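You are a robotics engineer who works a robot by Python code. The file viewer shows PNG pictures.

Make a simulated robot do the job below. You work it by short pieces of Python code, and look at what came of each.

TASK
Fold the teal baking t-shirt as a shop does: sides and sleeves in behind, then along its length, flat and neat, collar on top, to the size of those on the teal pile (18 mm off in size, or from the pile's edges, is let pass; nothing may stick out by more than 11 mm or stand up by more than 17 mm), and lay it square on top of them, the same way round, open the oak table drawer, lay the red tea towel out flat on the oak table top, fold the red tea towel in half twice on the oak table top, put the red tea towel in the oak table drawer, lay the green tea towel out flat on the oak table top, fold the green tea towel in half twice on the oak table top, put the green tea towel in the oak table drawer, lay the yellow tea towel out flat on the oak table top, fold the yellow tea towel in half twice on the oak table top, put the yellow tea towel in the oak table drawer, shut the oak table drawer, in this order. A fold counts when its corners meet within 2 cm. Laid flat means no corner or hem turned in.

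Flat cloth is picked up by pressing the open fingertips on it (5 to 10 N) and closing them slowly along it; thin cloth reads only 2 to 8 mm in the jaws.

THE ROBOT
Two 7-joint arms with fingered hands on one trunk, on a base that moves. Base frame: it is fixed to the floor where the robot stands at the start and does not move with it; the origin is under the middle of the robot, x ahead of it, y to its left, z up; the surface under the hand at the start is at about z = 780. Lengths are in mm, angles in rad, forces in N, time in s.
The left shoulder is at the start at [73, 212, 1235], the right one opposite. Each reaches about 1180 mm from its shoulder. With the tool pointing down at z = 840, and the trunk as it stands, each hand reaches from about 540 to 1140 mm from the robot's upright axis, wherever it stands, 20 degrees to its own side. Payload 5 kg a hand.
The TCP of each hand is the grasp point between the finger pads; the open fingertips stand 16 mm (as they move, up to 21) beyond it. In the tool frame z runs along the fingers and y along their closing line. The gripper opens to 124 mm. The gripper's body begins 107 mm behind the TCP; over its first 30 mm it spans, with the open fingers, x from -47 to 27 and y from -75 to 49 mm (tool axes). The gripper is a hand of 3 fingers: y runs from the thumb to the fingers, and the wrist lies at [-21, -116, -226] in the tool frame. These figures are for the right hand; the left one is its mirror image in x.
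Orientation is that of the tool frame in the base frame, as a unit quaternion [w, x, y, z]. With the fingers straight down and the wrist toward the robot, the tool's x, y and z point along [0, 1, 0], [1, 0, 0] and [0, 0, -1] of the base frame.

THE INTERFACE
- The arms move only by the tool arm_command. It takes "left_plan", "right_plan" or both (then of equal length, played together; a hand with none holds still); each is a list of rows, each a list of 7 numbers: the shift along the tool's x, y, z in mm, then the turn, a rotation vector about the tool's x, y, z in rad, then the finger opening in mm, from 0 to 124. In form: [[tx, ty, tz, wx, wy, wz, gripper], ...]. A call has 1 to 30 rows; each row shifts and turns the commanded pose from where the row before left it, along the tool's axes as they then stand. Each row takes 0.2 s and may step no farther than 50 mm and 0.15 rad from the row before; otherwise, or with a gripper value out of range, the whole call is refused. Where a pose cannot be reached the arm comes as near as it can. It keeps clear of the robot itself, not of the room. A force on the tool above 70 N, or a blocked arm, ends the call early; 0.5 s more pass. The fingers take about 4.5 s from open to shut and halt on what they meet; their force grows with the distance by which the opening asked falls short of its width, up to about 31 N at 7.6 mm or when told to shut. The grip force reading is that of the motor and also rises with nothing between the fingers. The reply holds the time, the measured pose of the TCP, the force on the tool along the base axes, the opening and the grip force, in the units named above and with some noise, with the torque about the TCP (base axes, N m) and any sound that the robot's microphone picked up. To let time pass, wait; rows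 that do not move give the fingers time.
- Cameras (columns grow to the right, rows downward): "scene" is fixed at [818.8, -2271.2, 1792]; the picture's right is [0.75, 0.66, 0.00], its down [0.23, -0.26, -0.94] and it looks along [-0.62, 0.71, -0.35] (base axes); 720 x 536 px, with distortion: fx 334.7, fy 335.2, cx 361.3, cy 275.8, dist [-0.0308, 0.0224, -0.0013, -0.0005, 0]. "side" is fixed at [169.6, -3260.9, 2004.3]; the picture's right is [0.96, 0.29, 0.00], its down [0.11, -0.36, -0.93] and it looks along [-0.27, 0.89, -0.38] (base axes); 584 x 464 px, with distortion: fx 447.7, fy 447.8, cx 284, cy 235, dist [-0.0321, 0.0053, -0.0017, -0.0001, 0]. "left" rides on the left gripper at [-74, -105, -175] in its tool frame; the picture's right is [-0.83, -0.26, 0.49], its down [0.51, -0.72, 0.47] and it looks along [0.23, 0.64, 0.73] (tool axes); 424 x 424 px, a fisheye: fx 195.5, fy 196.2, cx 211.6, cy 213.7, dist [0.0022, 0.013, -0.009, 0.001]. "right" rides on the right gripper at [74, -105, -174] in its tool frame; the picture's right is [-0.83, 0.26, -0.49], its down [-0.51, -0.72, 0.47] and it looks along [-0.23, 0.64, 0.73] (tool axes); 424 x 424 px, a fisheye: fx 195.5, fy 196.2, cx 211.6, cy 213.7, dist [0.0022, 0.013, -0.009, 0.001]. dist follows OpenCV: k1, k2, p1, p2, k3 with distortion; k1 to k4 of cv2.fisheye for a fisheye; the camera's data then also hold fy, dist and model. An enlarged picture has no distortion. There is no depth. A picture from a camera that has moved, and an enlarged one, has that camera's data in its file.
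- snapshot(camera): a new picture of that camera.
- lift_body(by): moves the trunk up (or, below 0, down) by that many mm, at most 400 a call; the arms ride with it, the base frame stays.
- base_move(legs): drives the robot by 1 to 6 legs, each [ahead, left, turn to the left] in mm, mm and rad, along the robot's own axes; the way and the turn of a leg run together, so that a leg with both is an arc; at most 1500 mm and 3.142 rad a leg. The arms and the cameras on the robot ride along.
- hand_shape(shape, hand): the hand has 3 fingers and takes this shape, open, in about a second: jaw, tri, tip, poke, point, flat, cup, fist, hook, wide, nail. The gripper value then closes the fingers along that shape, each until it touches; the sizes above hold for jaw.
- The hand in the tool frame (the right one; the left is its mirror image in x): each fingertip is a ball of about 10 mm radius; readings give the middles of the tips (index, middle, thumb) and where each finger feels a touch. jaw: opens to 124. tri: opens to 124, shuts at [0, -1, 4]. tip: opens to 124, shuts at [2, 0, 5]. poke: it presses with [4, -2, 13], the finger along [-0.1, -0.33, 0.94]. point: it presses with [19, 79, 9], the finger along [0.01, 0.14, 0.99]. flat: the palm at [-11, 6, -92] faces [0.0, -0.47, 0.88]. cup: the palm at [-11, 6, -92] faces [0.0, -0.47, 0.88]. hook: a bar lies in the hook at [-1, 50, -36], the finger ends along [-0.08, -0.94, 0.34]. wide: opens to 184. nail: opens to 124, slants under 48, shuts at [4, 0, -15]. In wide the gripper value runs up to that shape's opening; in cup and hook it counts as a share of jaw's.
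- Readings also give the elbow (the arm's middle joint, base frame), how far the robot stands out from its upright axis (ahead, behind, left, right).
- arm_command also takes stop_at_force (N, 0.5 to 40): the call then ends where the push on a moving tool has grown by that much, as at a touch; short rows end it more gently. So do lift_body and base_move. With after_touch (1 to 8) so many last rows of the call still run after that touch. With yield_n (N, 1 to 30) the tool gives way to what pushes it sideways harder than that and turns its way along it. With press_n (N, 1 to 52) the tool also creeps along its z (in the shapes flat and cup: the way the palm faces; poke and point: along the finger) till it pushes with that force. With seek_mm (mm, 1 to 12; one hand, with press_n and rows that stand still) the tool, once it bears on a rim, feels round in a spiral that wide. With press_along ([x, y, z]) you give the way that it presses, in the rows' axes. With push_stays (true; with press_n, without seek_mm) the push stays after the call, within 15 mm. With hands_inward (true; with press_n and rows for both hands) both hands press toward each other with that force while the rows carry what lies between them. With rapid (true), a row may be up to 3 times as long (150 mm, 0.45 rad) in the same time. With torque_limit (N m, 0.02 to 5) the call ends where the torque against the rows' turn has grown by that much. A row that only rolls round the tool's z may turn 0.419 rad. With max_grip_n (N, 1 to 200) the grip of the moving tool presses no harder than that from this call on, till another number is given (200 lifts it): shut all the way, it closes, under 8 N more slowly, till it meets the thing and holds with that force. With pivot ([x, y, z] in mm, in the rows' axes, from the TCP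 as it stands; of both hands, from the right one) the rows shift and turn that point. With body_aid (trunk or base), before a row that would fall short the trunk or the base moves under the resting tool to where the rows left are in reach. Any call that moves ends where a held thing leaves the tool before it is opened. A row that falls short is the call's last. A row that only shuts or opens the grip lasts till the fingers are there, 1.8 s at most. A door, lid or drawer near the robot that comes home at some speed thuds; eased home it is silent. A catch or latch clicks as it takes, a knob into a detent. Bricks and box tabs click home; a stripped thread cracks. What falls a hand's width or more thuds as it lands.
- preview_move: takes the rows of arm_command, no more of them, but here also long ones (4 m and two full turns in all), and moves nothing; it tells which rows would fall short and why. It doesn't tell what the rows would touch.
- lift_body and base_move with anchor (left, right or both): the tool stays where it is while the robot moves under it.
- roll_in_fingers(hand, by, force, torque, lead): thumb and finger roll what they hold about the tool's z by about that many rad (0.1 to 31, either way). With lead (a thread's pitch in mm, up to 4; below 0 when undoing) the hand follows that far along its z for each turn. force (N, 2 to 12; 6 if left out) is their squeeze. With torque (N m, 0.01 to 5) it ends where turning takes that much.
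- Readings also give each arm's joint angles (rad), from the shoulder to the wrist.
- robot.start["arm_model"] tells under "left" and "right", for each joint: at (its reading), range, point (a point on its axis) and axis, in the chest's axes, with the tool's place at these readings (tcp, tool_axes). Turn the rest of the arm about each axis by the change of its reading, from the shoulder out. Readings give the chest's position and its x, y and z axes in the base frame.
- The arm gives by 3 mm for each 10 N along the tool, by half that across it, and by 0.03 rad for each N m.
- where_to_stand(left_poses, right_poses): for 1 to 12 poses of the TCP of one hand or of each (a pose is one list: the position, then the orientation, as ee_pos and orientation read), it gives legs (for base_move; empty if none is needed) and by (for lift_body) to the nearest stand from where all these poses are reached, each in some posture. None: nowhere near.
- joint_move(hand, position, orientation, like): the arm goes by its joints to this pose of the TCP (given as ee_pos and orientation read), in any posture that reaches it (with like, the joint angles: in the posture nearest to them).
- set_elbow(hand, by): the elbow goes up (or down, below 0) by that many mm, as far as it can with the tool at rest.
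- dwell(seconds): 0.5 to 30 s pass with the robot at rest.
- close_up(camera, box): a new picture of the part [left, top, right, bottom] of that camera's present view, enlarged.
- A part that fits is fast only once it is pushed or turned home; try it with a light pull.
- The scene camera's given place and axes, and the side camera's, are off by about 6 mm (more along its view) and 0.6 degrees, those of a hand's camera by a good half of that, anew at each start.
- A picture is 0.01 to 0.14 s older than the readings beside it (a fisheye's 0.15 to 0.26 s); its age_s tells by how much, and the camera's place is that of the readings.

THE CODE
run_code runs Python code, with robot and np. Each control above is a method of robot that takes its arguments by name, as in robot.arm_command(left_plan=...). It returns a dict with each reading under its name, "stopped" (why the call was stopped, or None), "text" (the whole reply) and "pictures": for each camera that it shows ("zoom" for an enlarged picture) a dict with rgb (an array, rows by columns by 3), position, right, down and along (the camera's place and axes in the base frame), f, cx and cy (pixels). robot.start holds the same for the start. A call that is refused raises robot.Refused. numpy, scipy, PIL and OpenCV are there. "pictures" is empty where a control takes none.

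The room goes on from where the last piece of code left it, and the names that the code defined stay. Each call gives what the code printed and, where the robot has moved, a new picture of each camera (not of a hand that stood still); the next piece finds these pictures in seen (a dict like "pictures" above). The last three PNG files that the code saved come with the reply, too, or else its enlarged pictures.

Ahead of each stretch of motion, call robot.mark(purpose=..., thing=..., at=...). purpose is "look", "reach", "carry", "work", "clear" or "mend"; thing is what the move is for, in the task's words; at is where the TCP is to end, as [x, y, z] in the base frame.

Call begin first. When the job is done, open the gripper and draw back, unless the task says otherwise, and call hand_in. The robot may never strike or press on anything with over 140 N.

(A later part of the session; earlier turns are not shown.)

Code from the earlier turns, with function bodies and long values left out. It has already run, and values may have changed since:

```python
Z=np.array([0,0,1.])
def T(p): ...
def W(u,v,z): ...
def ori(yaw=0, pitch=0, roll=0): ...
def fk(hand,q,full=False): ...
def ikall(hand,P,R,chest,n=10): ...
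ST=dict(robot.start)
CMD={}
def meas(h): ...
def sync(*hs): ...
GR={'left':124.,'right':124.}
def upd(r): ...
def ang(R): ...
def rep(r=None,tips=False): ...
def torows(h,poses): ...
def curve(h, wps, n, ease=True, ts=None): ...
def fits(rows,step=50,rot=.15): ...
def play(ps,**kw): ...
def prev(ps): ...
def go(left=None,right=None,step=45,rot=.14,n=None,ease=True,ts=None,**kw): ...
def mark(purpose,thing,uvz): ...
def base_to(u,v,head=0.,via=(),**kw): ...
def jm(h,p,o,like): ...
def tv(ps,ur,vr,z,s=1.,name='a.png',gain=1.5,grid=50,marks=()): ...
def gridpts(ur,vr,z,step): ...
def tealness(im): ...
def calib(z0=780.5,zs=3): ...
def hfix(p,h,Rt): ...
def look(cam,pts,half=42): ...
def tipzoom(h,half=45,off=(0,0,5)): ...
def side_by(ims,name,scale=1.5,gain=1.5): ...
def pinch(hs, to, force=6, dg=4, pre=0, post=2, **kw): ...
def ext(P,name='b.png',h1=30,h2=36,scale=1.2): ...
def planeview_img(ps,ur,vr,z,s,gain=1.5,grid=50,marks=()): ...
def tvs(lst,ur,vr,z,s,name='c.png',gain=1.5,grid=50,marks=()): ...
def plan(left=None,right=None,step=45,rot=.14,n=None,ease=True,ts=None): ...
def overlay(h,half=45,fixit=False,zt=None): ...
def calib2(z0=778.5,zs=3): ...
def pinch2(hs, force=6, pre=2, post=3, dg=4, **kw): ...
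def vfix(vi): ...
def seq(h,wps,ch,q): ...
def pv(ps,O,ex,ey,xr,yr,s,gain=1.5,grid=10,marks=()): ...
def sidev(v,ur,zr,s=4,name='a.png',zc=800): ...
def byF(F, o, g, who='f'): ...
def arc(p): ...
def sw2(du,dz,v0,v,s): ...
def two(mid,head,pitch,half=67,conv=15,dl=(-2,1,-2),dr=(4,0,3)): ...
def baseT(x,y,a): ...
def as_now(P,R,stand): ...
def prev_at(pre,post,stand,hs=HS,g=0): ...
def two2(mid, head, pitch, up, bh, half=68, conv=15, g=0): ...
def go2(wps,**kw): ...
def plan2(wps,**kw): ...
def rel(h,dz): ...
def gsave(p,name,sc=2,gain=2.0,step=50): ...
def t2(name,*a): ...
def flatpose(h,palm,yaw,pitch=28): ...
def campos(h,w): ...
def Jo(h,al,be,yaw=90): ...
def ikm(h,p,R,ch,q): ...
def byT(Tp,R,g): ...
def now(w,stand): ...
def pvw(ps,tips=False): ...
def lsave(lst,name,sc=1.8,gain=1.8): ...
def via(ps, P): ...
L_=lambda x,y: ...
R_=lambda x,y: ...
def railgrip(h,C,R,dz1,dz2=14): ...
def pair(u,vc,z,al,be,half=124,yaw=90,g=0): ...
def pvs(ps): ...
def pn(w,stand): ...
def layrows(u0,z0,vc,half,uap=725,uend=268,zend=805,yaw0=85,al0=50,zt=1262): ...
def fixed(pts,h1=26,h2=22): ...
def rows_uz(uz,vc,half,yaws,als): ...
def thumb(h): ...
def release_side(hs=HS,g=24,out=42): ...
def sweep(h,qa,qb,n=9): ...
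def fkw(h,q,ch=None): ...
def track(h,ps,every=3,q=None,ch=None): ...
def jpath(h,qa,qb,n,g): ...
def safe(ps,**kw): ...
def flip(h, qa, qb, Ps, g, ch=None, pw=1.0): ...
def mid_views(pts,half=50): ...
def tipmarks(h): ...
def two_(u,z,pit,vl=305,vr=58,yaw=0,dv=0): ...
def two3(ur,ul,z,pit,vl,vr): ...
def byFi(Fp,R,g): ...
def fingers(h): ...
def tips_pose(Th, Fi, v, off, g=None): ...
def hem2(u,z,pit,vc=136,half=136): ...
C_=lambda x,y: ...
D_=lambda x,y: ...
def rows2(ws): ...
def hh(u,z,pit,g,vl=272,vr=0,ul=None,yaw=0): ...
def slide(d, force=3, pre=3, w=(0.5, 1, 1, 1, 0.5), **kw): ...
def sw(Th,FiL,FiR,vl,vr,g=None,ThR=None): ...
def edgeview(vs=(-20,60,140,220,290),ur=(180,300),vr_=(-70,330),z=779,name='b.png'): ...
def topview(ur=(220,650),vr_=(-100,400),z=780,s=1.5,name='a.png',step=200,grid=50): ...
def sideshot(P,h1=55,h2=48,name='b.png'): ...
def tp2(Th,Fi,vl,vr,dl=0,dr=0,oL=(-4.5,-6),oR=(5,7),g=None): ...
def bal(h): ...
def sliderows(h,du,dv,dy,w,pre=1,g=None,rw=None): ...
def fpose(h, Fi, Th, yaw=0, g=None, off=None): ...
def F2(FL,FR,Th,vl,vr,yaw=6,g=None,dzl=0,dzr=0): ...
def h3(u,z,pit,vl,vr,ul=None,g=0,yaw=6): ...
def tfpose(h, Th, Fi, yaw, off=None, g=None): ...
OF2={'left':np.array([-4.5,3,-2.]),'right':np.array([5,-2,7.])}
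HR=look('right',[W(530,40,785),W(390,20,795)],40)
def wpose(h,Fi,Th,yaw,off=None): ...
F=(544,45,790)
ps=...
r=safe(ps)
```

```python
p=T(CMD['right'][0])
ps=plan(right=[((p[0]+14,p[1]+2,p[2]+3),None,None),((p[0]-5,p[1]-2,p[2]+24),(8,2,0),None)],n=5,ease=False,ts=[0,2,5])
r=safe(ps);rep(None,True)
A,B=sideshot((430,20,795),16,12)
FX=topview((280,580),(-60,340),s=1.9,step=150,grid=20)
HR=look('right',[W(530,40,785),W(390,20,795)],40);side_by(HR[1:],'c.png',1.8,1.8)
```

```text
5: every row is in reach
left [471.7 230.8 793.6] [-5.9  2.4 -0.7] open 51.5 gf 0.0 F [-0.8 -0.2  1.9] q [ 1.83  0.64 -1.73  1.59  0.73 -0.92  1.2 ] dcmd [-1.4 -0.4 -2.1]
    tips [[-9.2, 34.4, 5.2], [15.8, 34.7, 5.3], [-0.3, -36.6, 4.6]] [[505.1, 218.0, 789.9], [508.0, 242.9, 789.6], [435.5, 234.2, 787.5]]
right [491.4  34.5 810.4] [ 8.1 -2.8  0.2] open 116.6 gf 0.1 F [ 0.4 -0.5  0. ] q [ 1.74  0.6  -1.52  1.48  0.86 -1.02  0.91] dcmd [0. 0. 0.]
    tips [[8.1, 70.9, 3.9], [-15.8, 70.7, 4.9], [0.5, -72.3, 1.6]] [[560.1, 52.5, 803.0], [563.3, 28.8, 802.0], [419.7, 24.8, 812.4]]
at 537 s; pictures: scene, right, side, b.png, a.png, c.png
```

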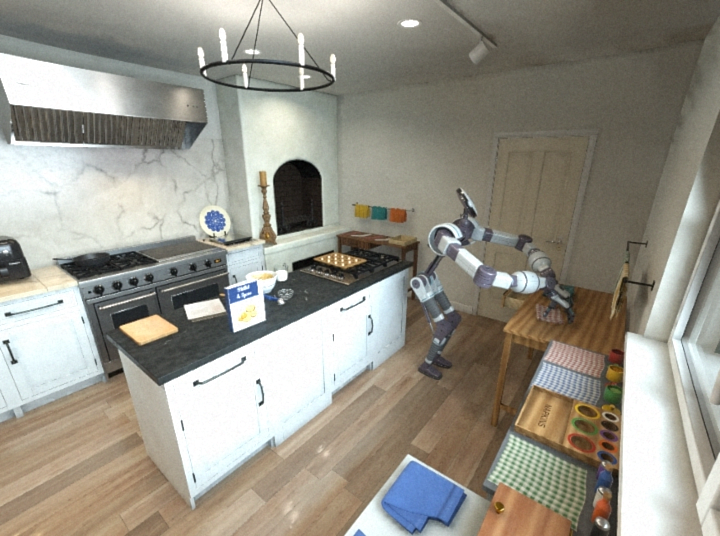

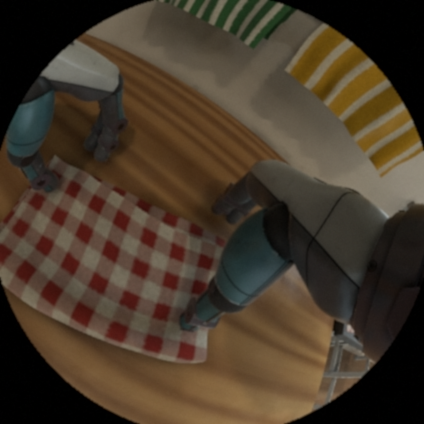

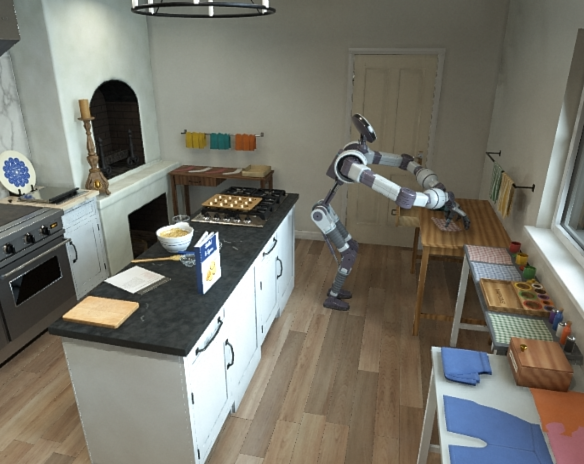

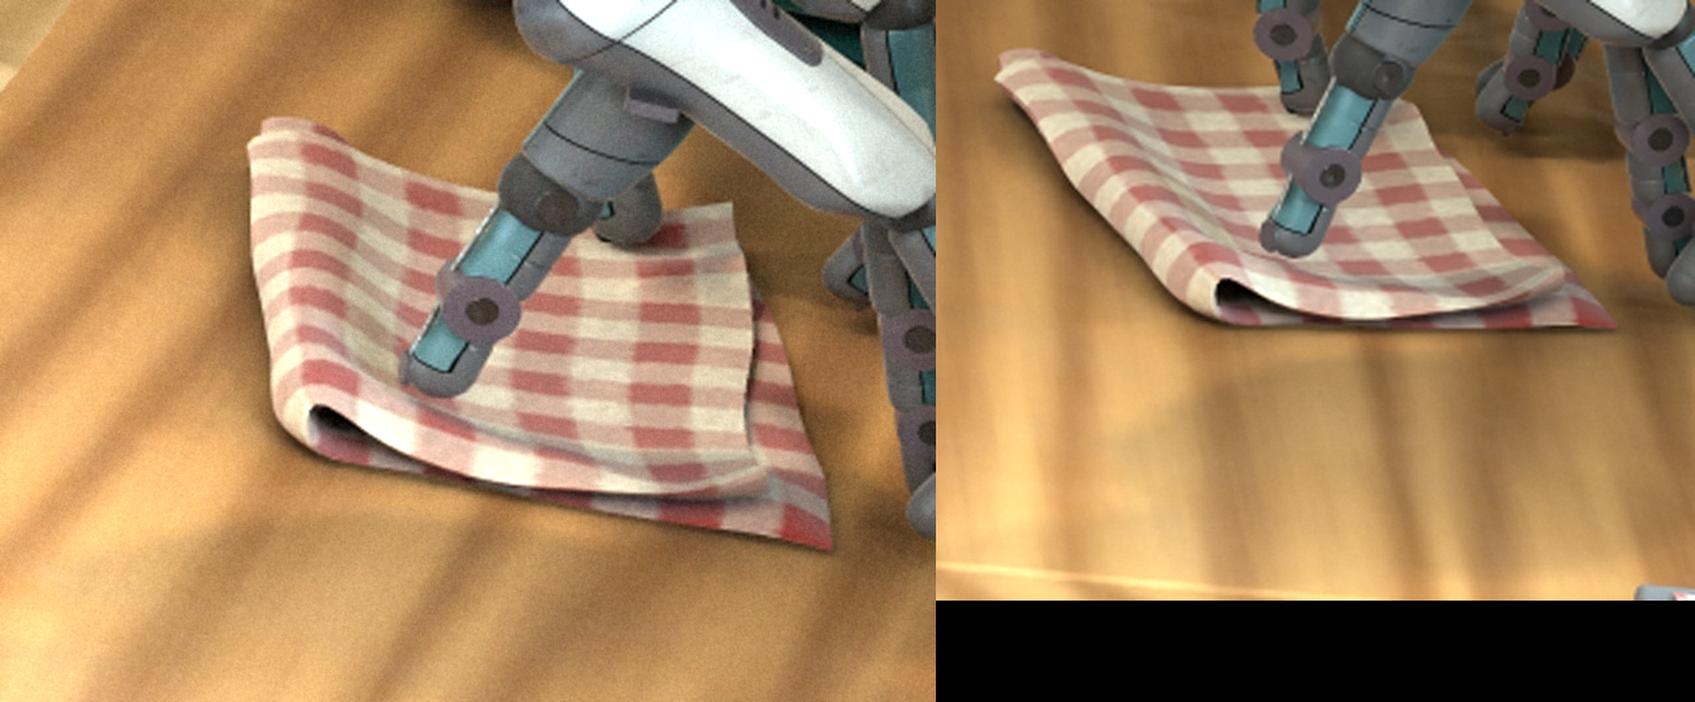

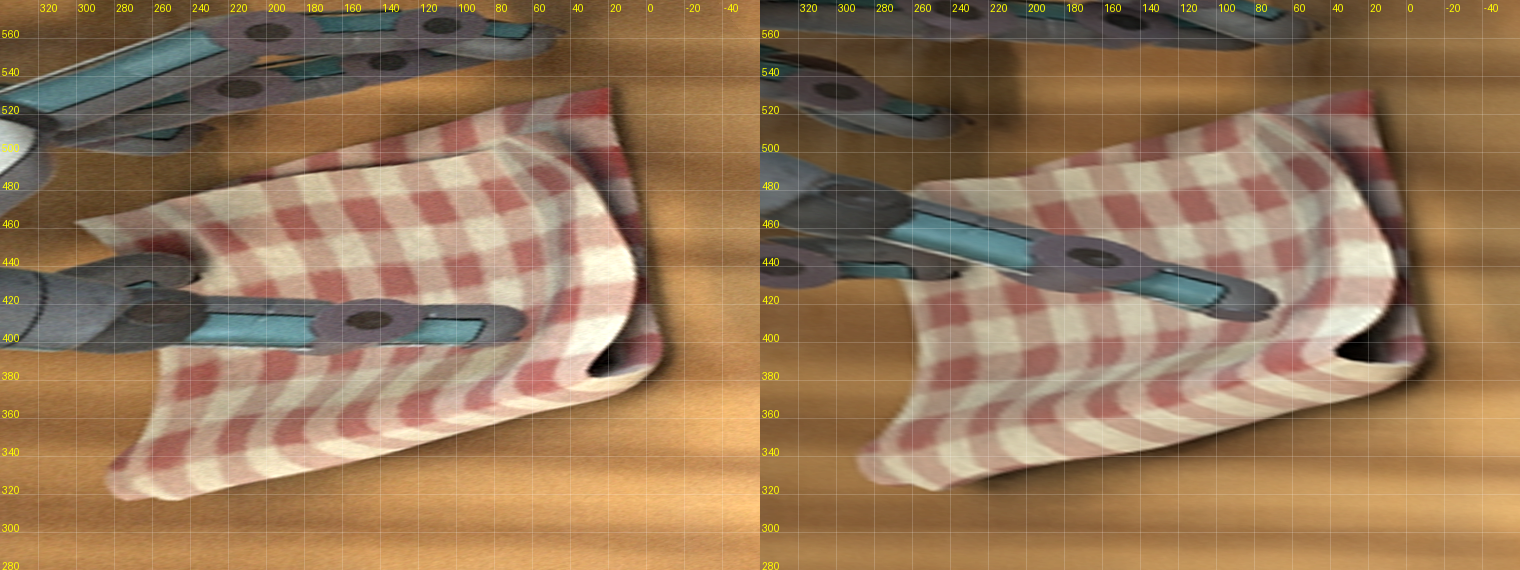

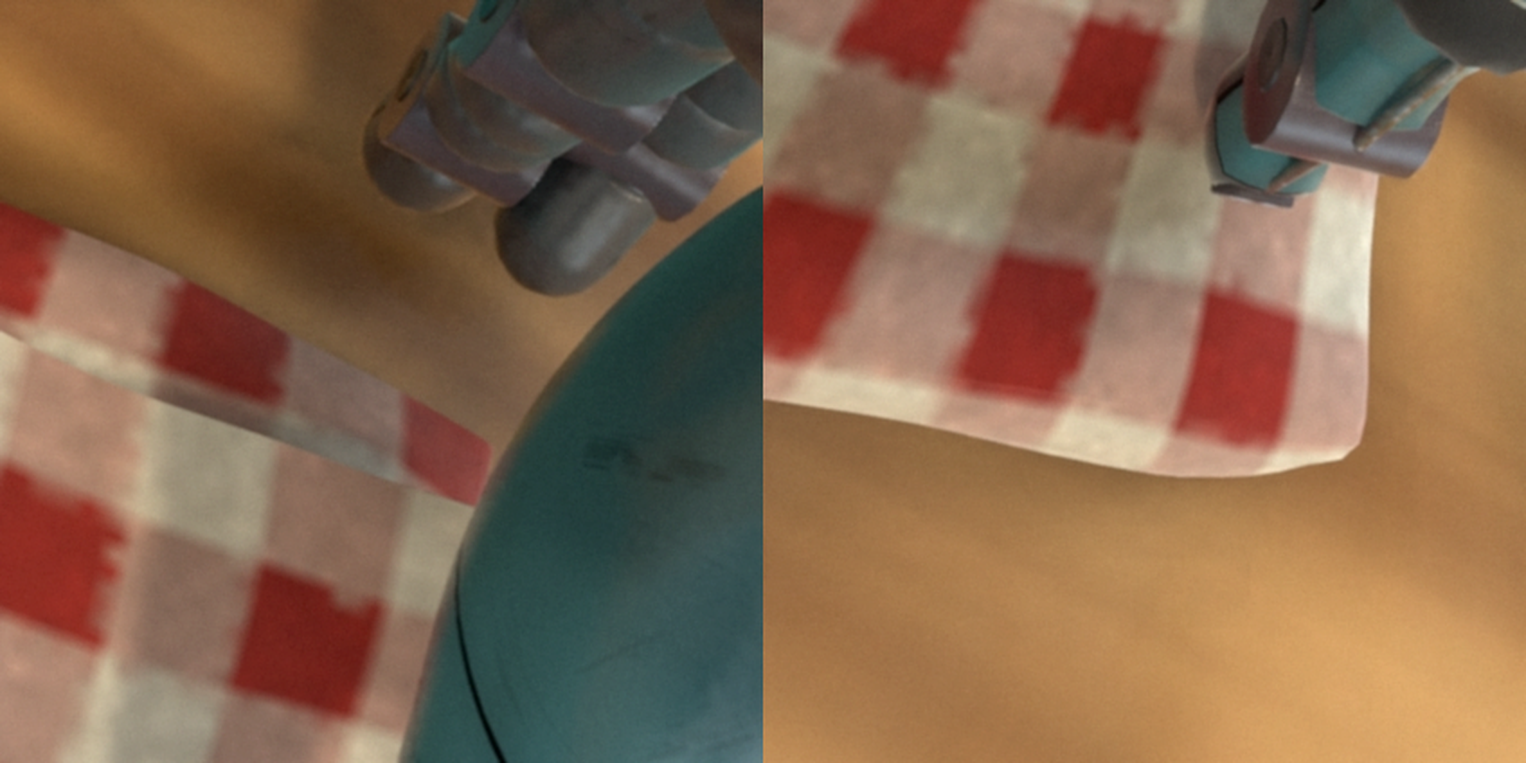

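```python
print(r['stopped']);print(r['text'])
t2('gap apex',(A,(318/1.3,404/1.3)),(B,((1224-936)/1.3,279/1.3)))
t2('low corner',(A,(832/1.3,549/1.3)),(B,((1617-936)/1.3,328/1.3)))
t2('top corner',(A,(769/1.3,488/1.3)),(B,((1563-936)/1.3,284/1.3)))
# red check on the loop top
t2('check',(A,(327/1.3,377/1.3)),(B,((1213-936)/1.3,253/1.3)),(HR[-1],((1240-763)/1.8,368/1.8)))
```

```text
stopped in row 3 (right hand): the held thing left the tool; the commanded pose is now the measured one
t: 534.7
left_ee_pos: [457.4, 258.0, 793.6]
left_orientation: [0.019, 0.723, 0.691, 0.01]
left_contact_force: [-0.8, -0.2, 1.9]
left_torque: [0.03, 0.01, 0.03]
left_opening: 51.5
left_gripper_force: 0.0
left_shape: jaw
left_fingertips: [[-9.2, 34.4, 5.2], [15.8, 34.7, 5.3], [-0.3, -36.6, 4.6]]
left_joint angles: [1.831, 0.639, -1.728, 1.587, 0.728, -0.92, 1.201]
left_elbow: [54.2, 606.0, 1142.9]
right_ee_pos: [488.5, 63.2, 810.4]
right_orientation: [-0.017, 0.633, 0.774, -0.018]
right_contact_force: [0.4, -0.5, 0.0]
right_torque: [0.09, 0.06, 0.05]
right_opening: 116.6
right_gripper_force: 0.1
right_shape: wide
right_fingertips: [[8.1, 70.9, 3.9], [-15.8, 70.7, 4.9], [0.5, -72.3, 1.6]]
right_joint angles: [1.738, 0.6, -1.515, 1.482, 0.862, -1.016, 0.913]
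right_elbow: [107.0, -313.0, 1111.8]
right joints allow a turn about the tool's z of: [2.443, -2.094]
trunk travel left (down, up): [-431.0, 132.0]
robot x, y, heading: [-388.0, 111.1, 0.055]
stands out: [970.0, 260.0, 550.0, 540.0]
chest position: [-330.9, 115.2, 1245.8]
chest axes: [[0.8865, 0.0499, -0.4601], [-0.0562, 0.9984, 0.0], [0.4593, 0.0258, 0.8879]]
stops so far: 1
stopped in row 3 (right hand): the held thing left the tool; the commanded pose is now the measured one
gap apex [388.3  -9.6 797.8] [0.4, 0.4]
low corner [534.5  24.7 778. ] [0.3, 0.3]
top corner [513.7  28.1 792.2] [0.1, 0.1]
check [388.1   8.1 800.8] [1.1, 2.7, 3.8]
at 537 s; pictures: none, as the robot has not moved
```

```python
def thp(h,Th,R,g=None):
    t=np.array(ST[h+'_fingertips'][2]);return (tuple(T(W(*(np.array(Th)+OF2[h]))-R@t)),R,g)
R=ori(10,6,0);GR['right']=117
mark('mend','red tea towel',(470,22,805))
ps=plan(right=[thp('right',(400,18,822),R),thp('right',(376,10,819),R),thp('right',(377,10,808),R)],n=6)
r=safe(ps)
ps=plan(right=[thp('right',(381,11,803),R),thp('right',(389,12,798.5),R),thp('right',(397,14,795),R)],n=6,ease=False)
r=safe(ps);rep(r,True)
A,B=sideshot((430,20,795),16,12)
FX=topview((280,580),(-60,340),s=1.9,step=150,grid=20)
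```

```text
6: every row is in reach
6: every row is in reach
left [471.8 231.1 793.7] [-5.9  2.3 -0.8] open 50.9 gf 0.0 F [-0.8 -0.3  2.5] q [ 1.83  0.64 -1.73  1.58  0.73 -0.92  1.2 ] dcmd [-1.3 -0.2 -2. ]
    tips [[-9.2, 34.4, 5.2], [15.8, 34.7, 5.3], [-0.3, -36.6, 4.6]] [[505.3, 218.4, 790.0], [508.1, 243.2, 789.6], [435.6, 234.5, 787.6]]
right [469.1  23.5 814. ] [9.9 5.9 0.1] open 113.8 gf 0.0 F [ 0.1 -0.6  0.2] q [ 1.68  0.7  -1.5   1.64  0.65 -0.95  1.03] dcmd [-0.1 -0.   0.7]
    tips [[8.3, 67.8, 5.0], [-15.9, 69.4, 5.0], [0.3, -69.0, 4.1]] [[534.6, 43.4, 816.0], [540.3, 19.8, 816.1], [401.8, 12.1, 802.8]]
t: 540.0 | right joints allow a turn about the tool's z of: [2.443, -3.316] | trunk travel left (down, up): [-431.0, 132.0] | robot x, y, heading: [-388.0, 111.2, 0.055] | stands out: [940.0, 260.0, 550.0, 570.0] | chest position: [-331.5, 115.7, 1246.6] | stops so far: 1
at 540 s; pictures: scene, right, side, b.png, a.png
```

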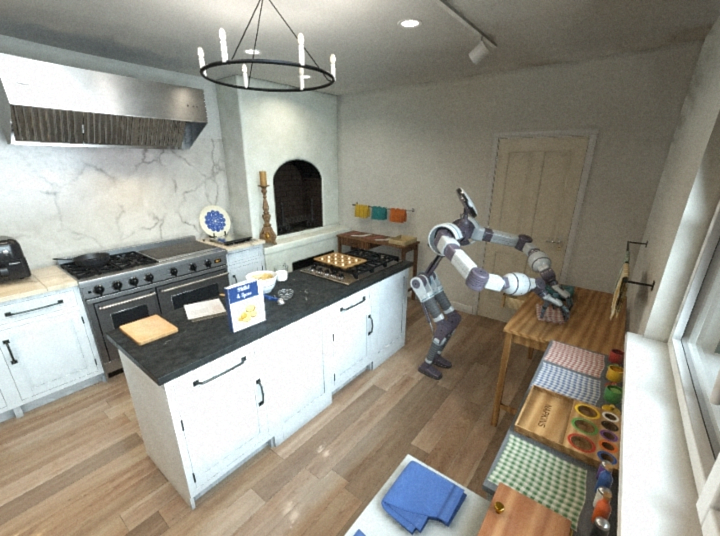

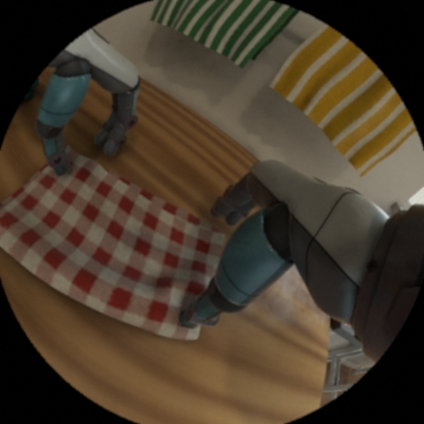

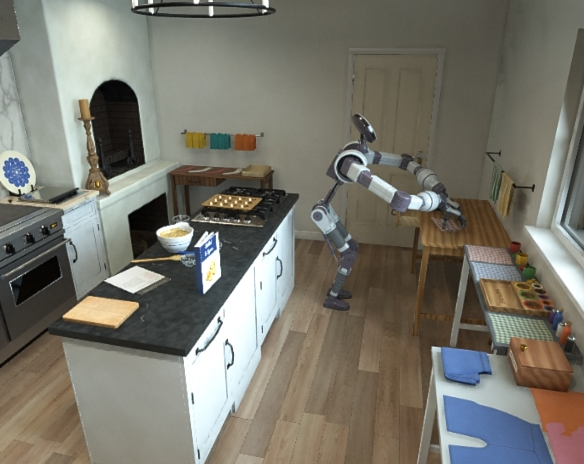

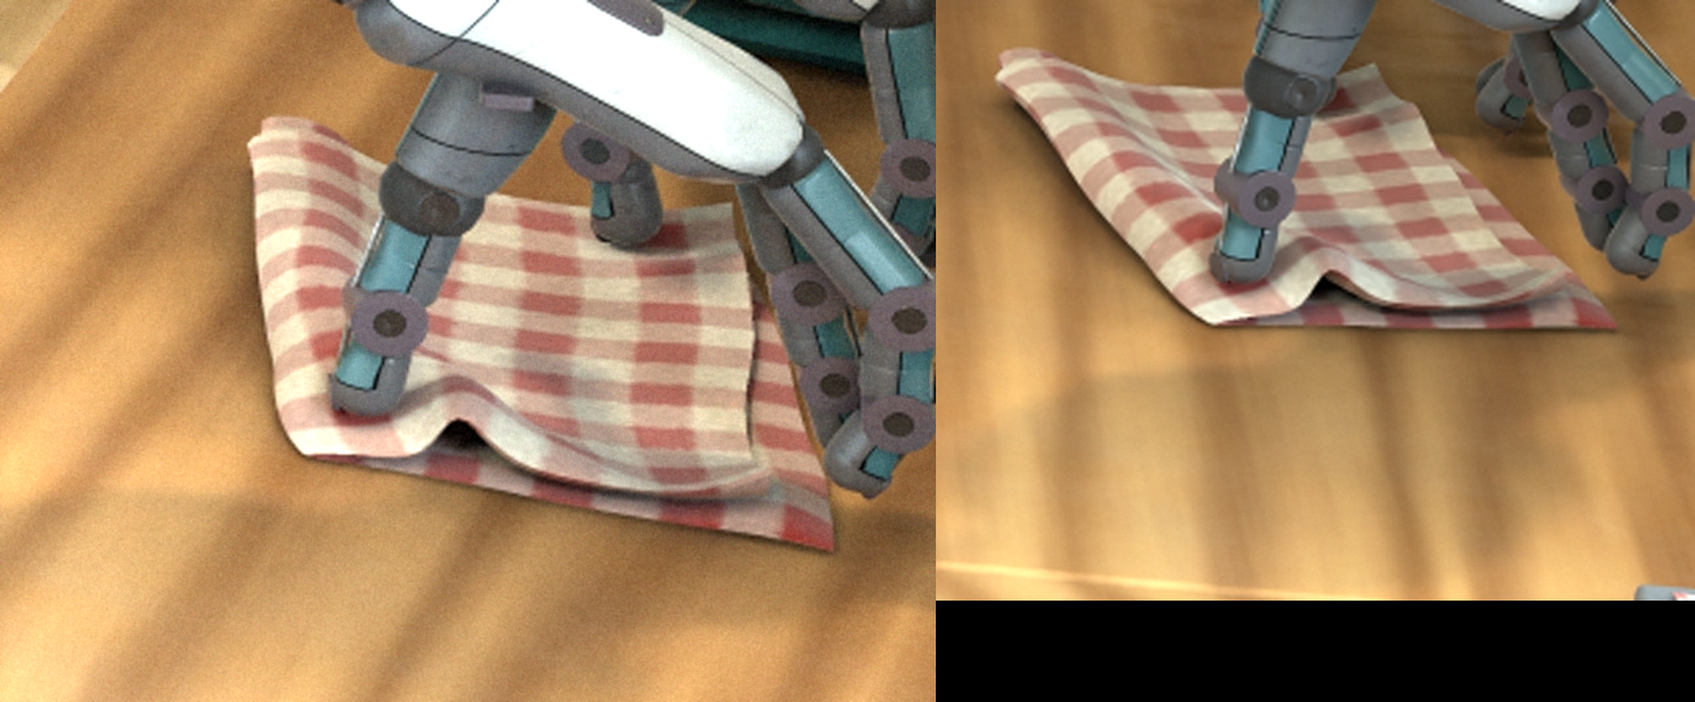

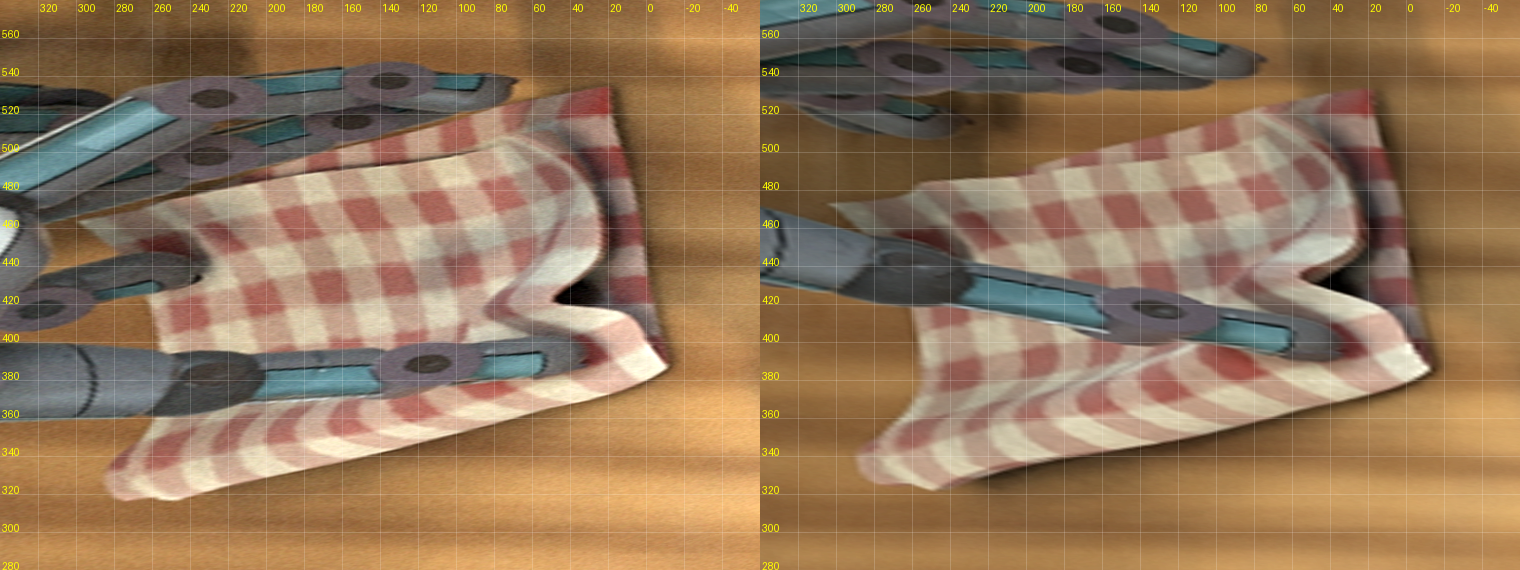

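```python
R=ori(10,8,0)
mark('mend','red tea towel',(570,42,812))
ps=plan(right=[thp('right',(394,13,791.5),R),thp('right',(396,13,791.5),R)],n=3,ease=False,ts=[0,2,3])
r=safe(ps);rep(None,True)
ps=plan(right=[thp('right',(402,14,796),R),thp('right',(450,21,796),R),thp('right',(503,31,796),R)],n=9,ease=False,ts=[0,1,5,9])
r=safe(ps);rep(r,True)
A,B=sideshot((450,20,795),16,12)
FX=topview((280,580),(-60,340),s=1.9,step=150,grid=20)
```

```text
3: every row is in reach
left [471.8 231.1 793.7] [-5.9  2.3 -0.8] open 51.0 gf 0.1 F [-0.5 -0.3  2. ] q [ 1.83  0.64 -1.73  1.58  0.73 -0.92  1.2 ] dcmd [-1.3 -0.2 -2. ]
    tips [[-9.2, 34.4, 5.2], [15.8, 34.7, 5.3], [-0.3, -36.6, 4.6]] [[505.3, 218.4, 790.0], [508.1, 243.2, 789.6], [435.6, 234.5, 787.6]]
right [467.5  22.9 812.5] [9.9 8.  0. ] open 113.8 gf 0.0 F [ 0.3 -0.4  0.2] q [ 1.66  0.71 -1.49  1.66  0.58 -0.93  1.07] dcmd [-0.2  0.4  0.3]
    tips [[8.3, 67.8, 5.0], [-15.9, 69.4, 5.0], [0.3, -69.0, 4.1]] [[532.9, 42.8, 817.0], [538.7, 19.2, 817.2], [400.7, 11.5, 798.8]]
9: every row is in reach
left [471.7 231.  793.8] [-5.9  2.3 -0.8] open 51.0 gf 0.1 F [-0.2 -0.2  2. ] q [ 1.83  0.64 -1.73  1.59  0.73 -0.92  1.2 ] dcmd [-1.4 -0.2 -1.9]
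    tips [[-9.2, 34.4, 5.2], [15.8, 34.7, 5.3], [-0.3, -36.6, 4.6]] [[505.1, 218.2, 790.1], [508.0, 243.1, 789.7], [435.5, 234.4, 787.7]]
right [574.5  40.7 817.5] [9.9 7.9 0.1] open 113.8 gf 0.1 F [ 0.2 -0.7  0.4] q [ 1.73  0.53 -1.5   1.31  0.74 -0.82  0.89] dcmd [-0.3  0.2  0.8]
    tips [[8.3, 67.8, 5.0], [-15.9, 69.4, 5.0], [0.3, -69.0, 4.1]] [[639.9, 60.5, 821.9], [645.6, 37.0, 822.1], [507.6, 29.3, 803.9]]
t: 543.4 | right joints allow a turn about the tool's z of: [2.094, -1.571] | trunk travel left (down, up): [-431.0, 132.0] | robot x, y, heading: [-388.0, 111.1, 0.055] | stands out: [1040.0, 260.0, 550.0, 510.0] | chest position: [-331.6, 115.3, 1246.0] | stops so far: 1
at 543 s; pictures: scene, right, side, b.png, a.png
```

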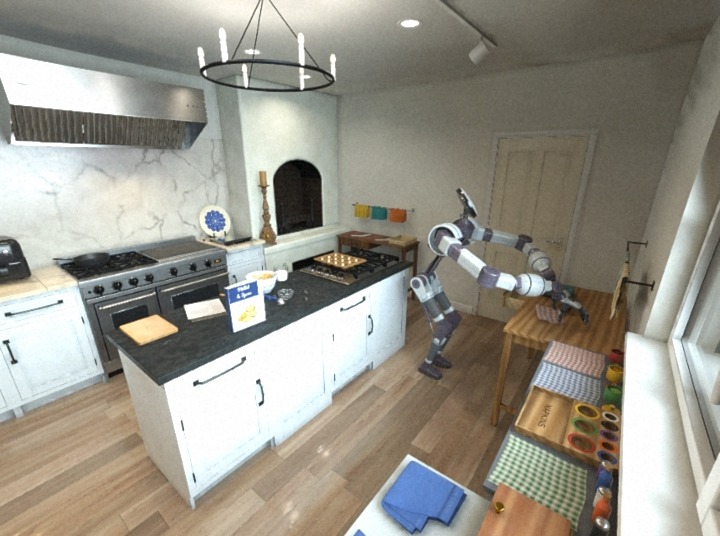

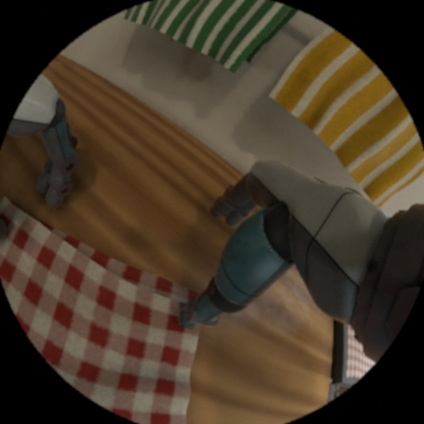

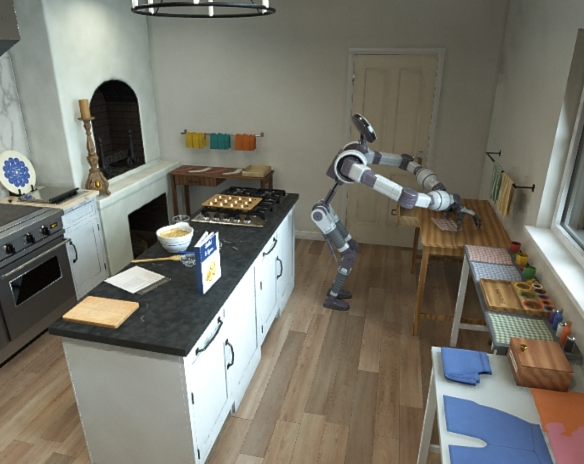

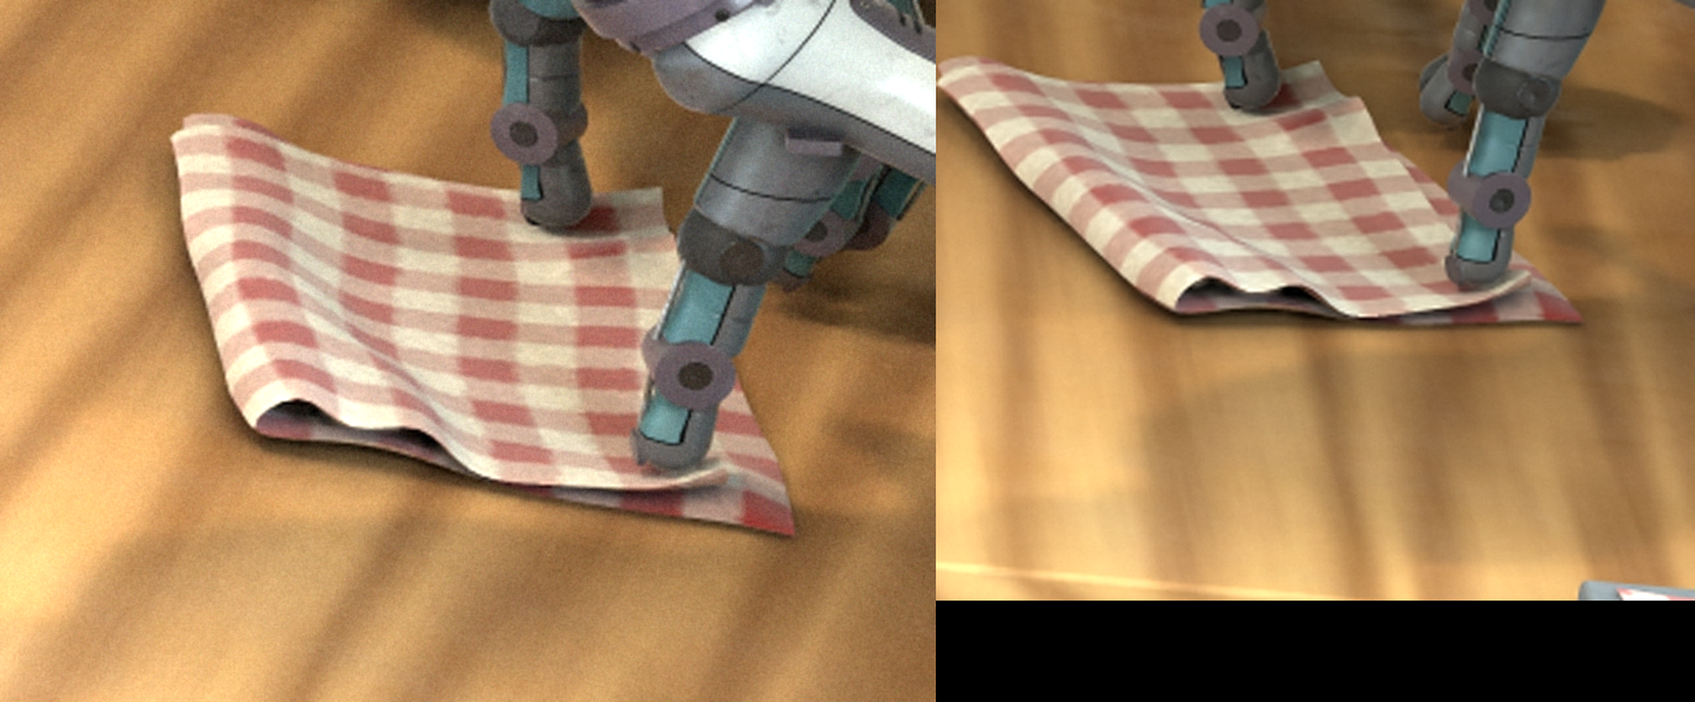

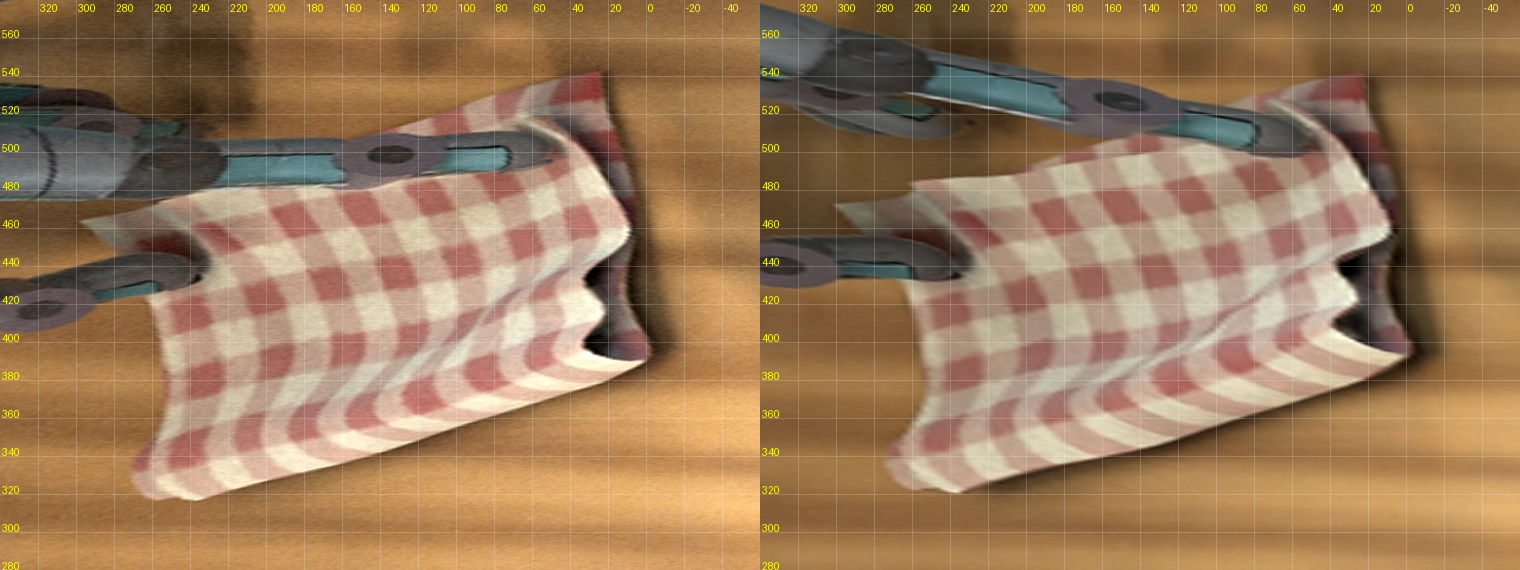

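```python
def byT2(h,Th,R,g): return (tuple(T(W(*(np.array(Th)+OF2[h]))+R@np.array([0,g/2+10,-3.8]))),R,g)
R=ori(13,8,0)
mark('mend','red tea towel',(450,22,798))
ps=plan(right=[byT2('right',(495,29,818),R,108),byT2('right',(420,18,828),R,85),byT2('right',(386,11,820),R,76),byT2('right',(387,11,809),R,76)],n=10,ts=[0,1.2,5,8,10])
r=safe(ps)
ps=plan(right=[byT2('right',(392,12,802),R,76),byT2('right',(399,14,796),ori(13,6,0),76),byT2('right',(403,15,791.5),ori(13,1,0),76)],n=6,ease=False)
r=safe(ps)
r=upd(robot.arm_command(right_plan=[[0,0,0,0,0,0,76.]]*4,press_n=7));sync('right');rep(r,True);print(bal('right'))
A,B=sideshot((450,20,795),16,12)
```

```text
10: every row is in reach
6: every row is in reach
left [471.2 231.1 793.4] [-5.9  2.4 -0.7] open 52.5 gf 0.1 F [-0.4 -0.5  0.6] q [ 1.83  0.64 -1.73  1.58  0.72 -0.92  1.2 ] dcmd [-1.9 -0.1 -2.3]
    tips [[-9.2, 34.4, 5.2], [15.8, 34.7, 5.3], [-0.6, -36.9, 3.2]] [[504.7, 218.4, 789.7], [507.6, 243.2, 789.4], [434.6, 234.3, 788.7]]
right [454.   24.2 803.4] [13.1  0.7 -0.2] open 77.0 gf 0.1 F [-0.6 -0.9  7.1] q [ 1.71  0.69 -1.54  1.62  0.78 -0.95  0.93] dcmd [0. 0. 0.]
    tips [[8.6, 46.4, 4.4], [-15.7, 48.2, 4.5], [0.0, -48.9, 3.3]] [[497.3, 43.1, 799.5], [504.5, 19.8, 799.5], [406.4, 13.1, 799.5]]
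t: 549.5 | left_mean force: [-0.05, -0.63, 1.35] | right_mean force: [-0.3, -0.74, 5.69] | right joints allow a turn about the tool's z of: [2.443, -3.316] | trunk travel left (down, up): [-431.0, 132.0] | robot x, y, heading: [-388.0, 111.1, 0.055] | stands out: [940.0, 260.0, 550.0, 570.0] | chest position: [-332.1, 115.5, 1246.4] | stops so far: 1
(array([ 0.382,  0.082, -0.04 ]), array([-0.7, -0.6, -7.1]), [None, [-17.1, 63.0, 15.8], None])
at 550 s; pictures: scene, right, side, b.png
```

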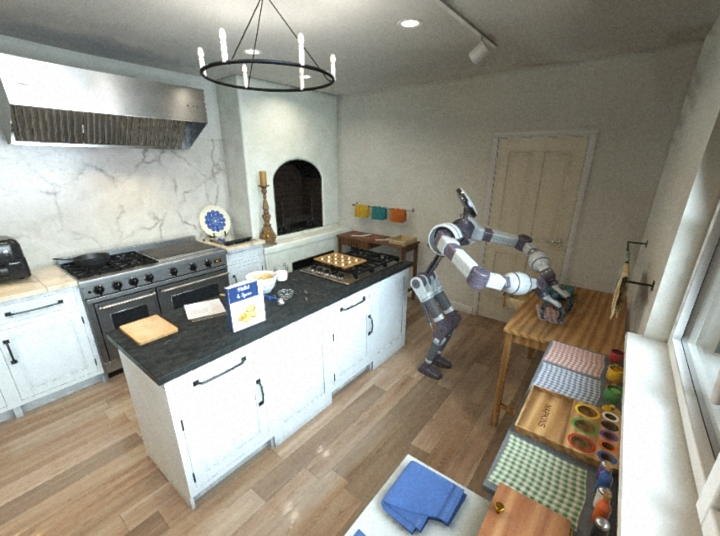

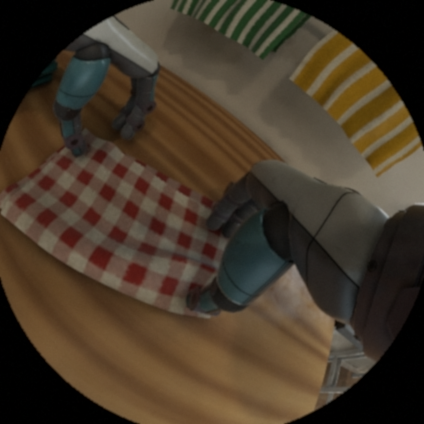

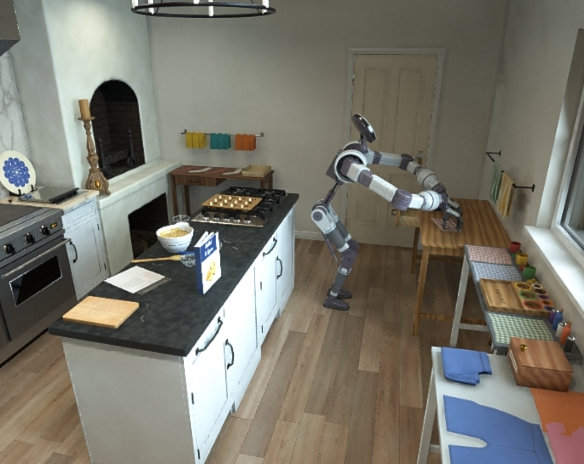

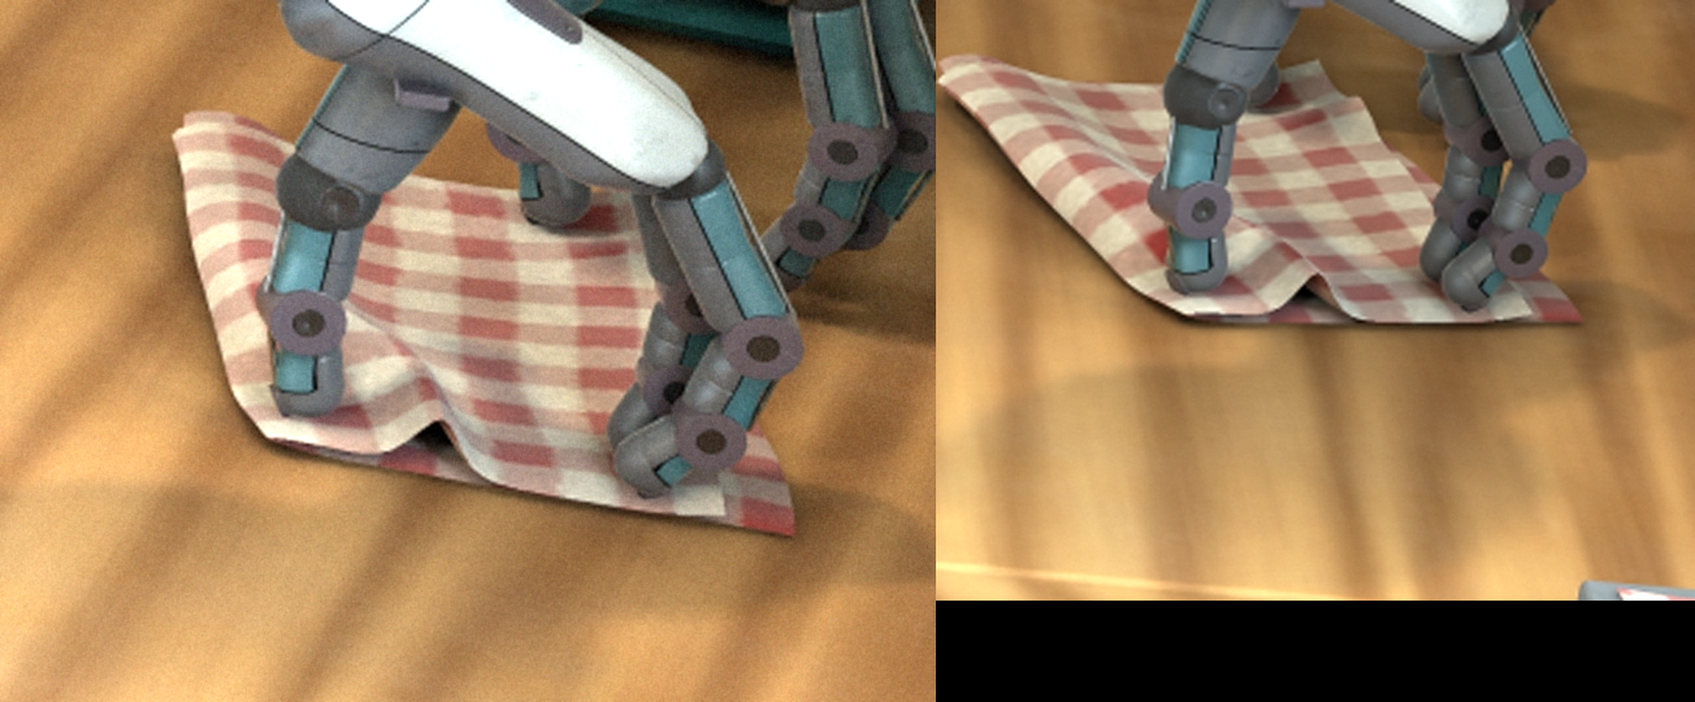

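```python
p,R0=CMD['right'];R1=ori(13,0,0);y=R1[:,1]
ps=[(p-Z*.6,R1,76)]*2+[(p-Z*.6+y*(k*2.0),R1,76+4*k) for k in range(1,5)]+[(p-Z*.6+y*8,R1,92)]*2
r=upd(robot.arm_command(right_plan=torows('right',ps),press_n=7));GR['right']=92;sync('right');rep(r,True);print(bal('right'))
A,B=sideshot((450,20,795),16,12)
```

```text
left [471.4 231.1 793.8] [-5.9  2.4 -0.7] open 51.4 gf 0.1 F [-0.  -0.5  1.3] q [ 1.83  0.64 -1.73  1.58  0.73 -0.92  1.2 ] dcmd [-1.7 -0.1 -1.9]
    tips [[-9.2, 34.4, 5.2], [15.8, 34.7, 5.3], [-0.3, -36.9, 4.5]] [[504.9, 218.3, 790.1], [507.8, 243.2, 789.8], [434.9, 234.6, 787.8]]
right [462.   26.4 802.6] [13.2  0.2  0.3] open 93.4 gf 12.3 F [ 0.5 -1.3  7.8] q [ 1.71  0.68 -1.53  1.59  0.81 -0.94  0.9 ] dcmd [0. 0. 0.]
    tips [[8.3, 55.3, 5.3], [-15.1, 57.2, 5.1], [-0.5, -56.2, 4.6]] [[514.0, 47.1, 797.5], [521.2, 24.8, 797.6], [407.4, 13.2, 797.8]]
t: 551.6 | left_mean force: [-0.04, -0.62, 1.31] | right_mean force: [1.22, -1.06, 7.47] | right joints allow a turn about the tool's z of: [2.618, -3.142] | trunk travel left (down, up): [-431.0, 132.0] | robot x, y, heading: [-388.0, 111.1, 0.055] | stands out: [940.0, 260.0, 550.0, 560.0] | chest position: [-332.1, 115.5, 1246.4] | stops so far: 1
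(array([ 0.329,  0.087, -0.078]), array([-1.4,  0.2, -7.8]), [None, [-17.1, 63.0, 15.8], None])
at 552 s; pictures: scene, right, side, b.png
```

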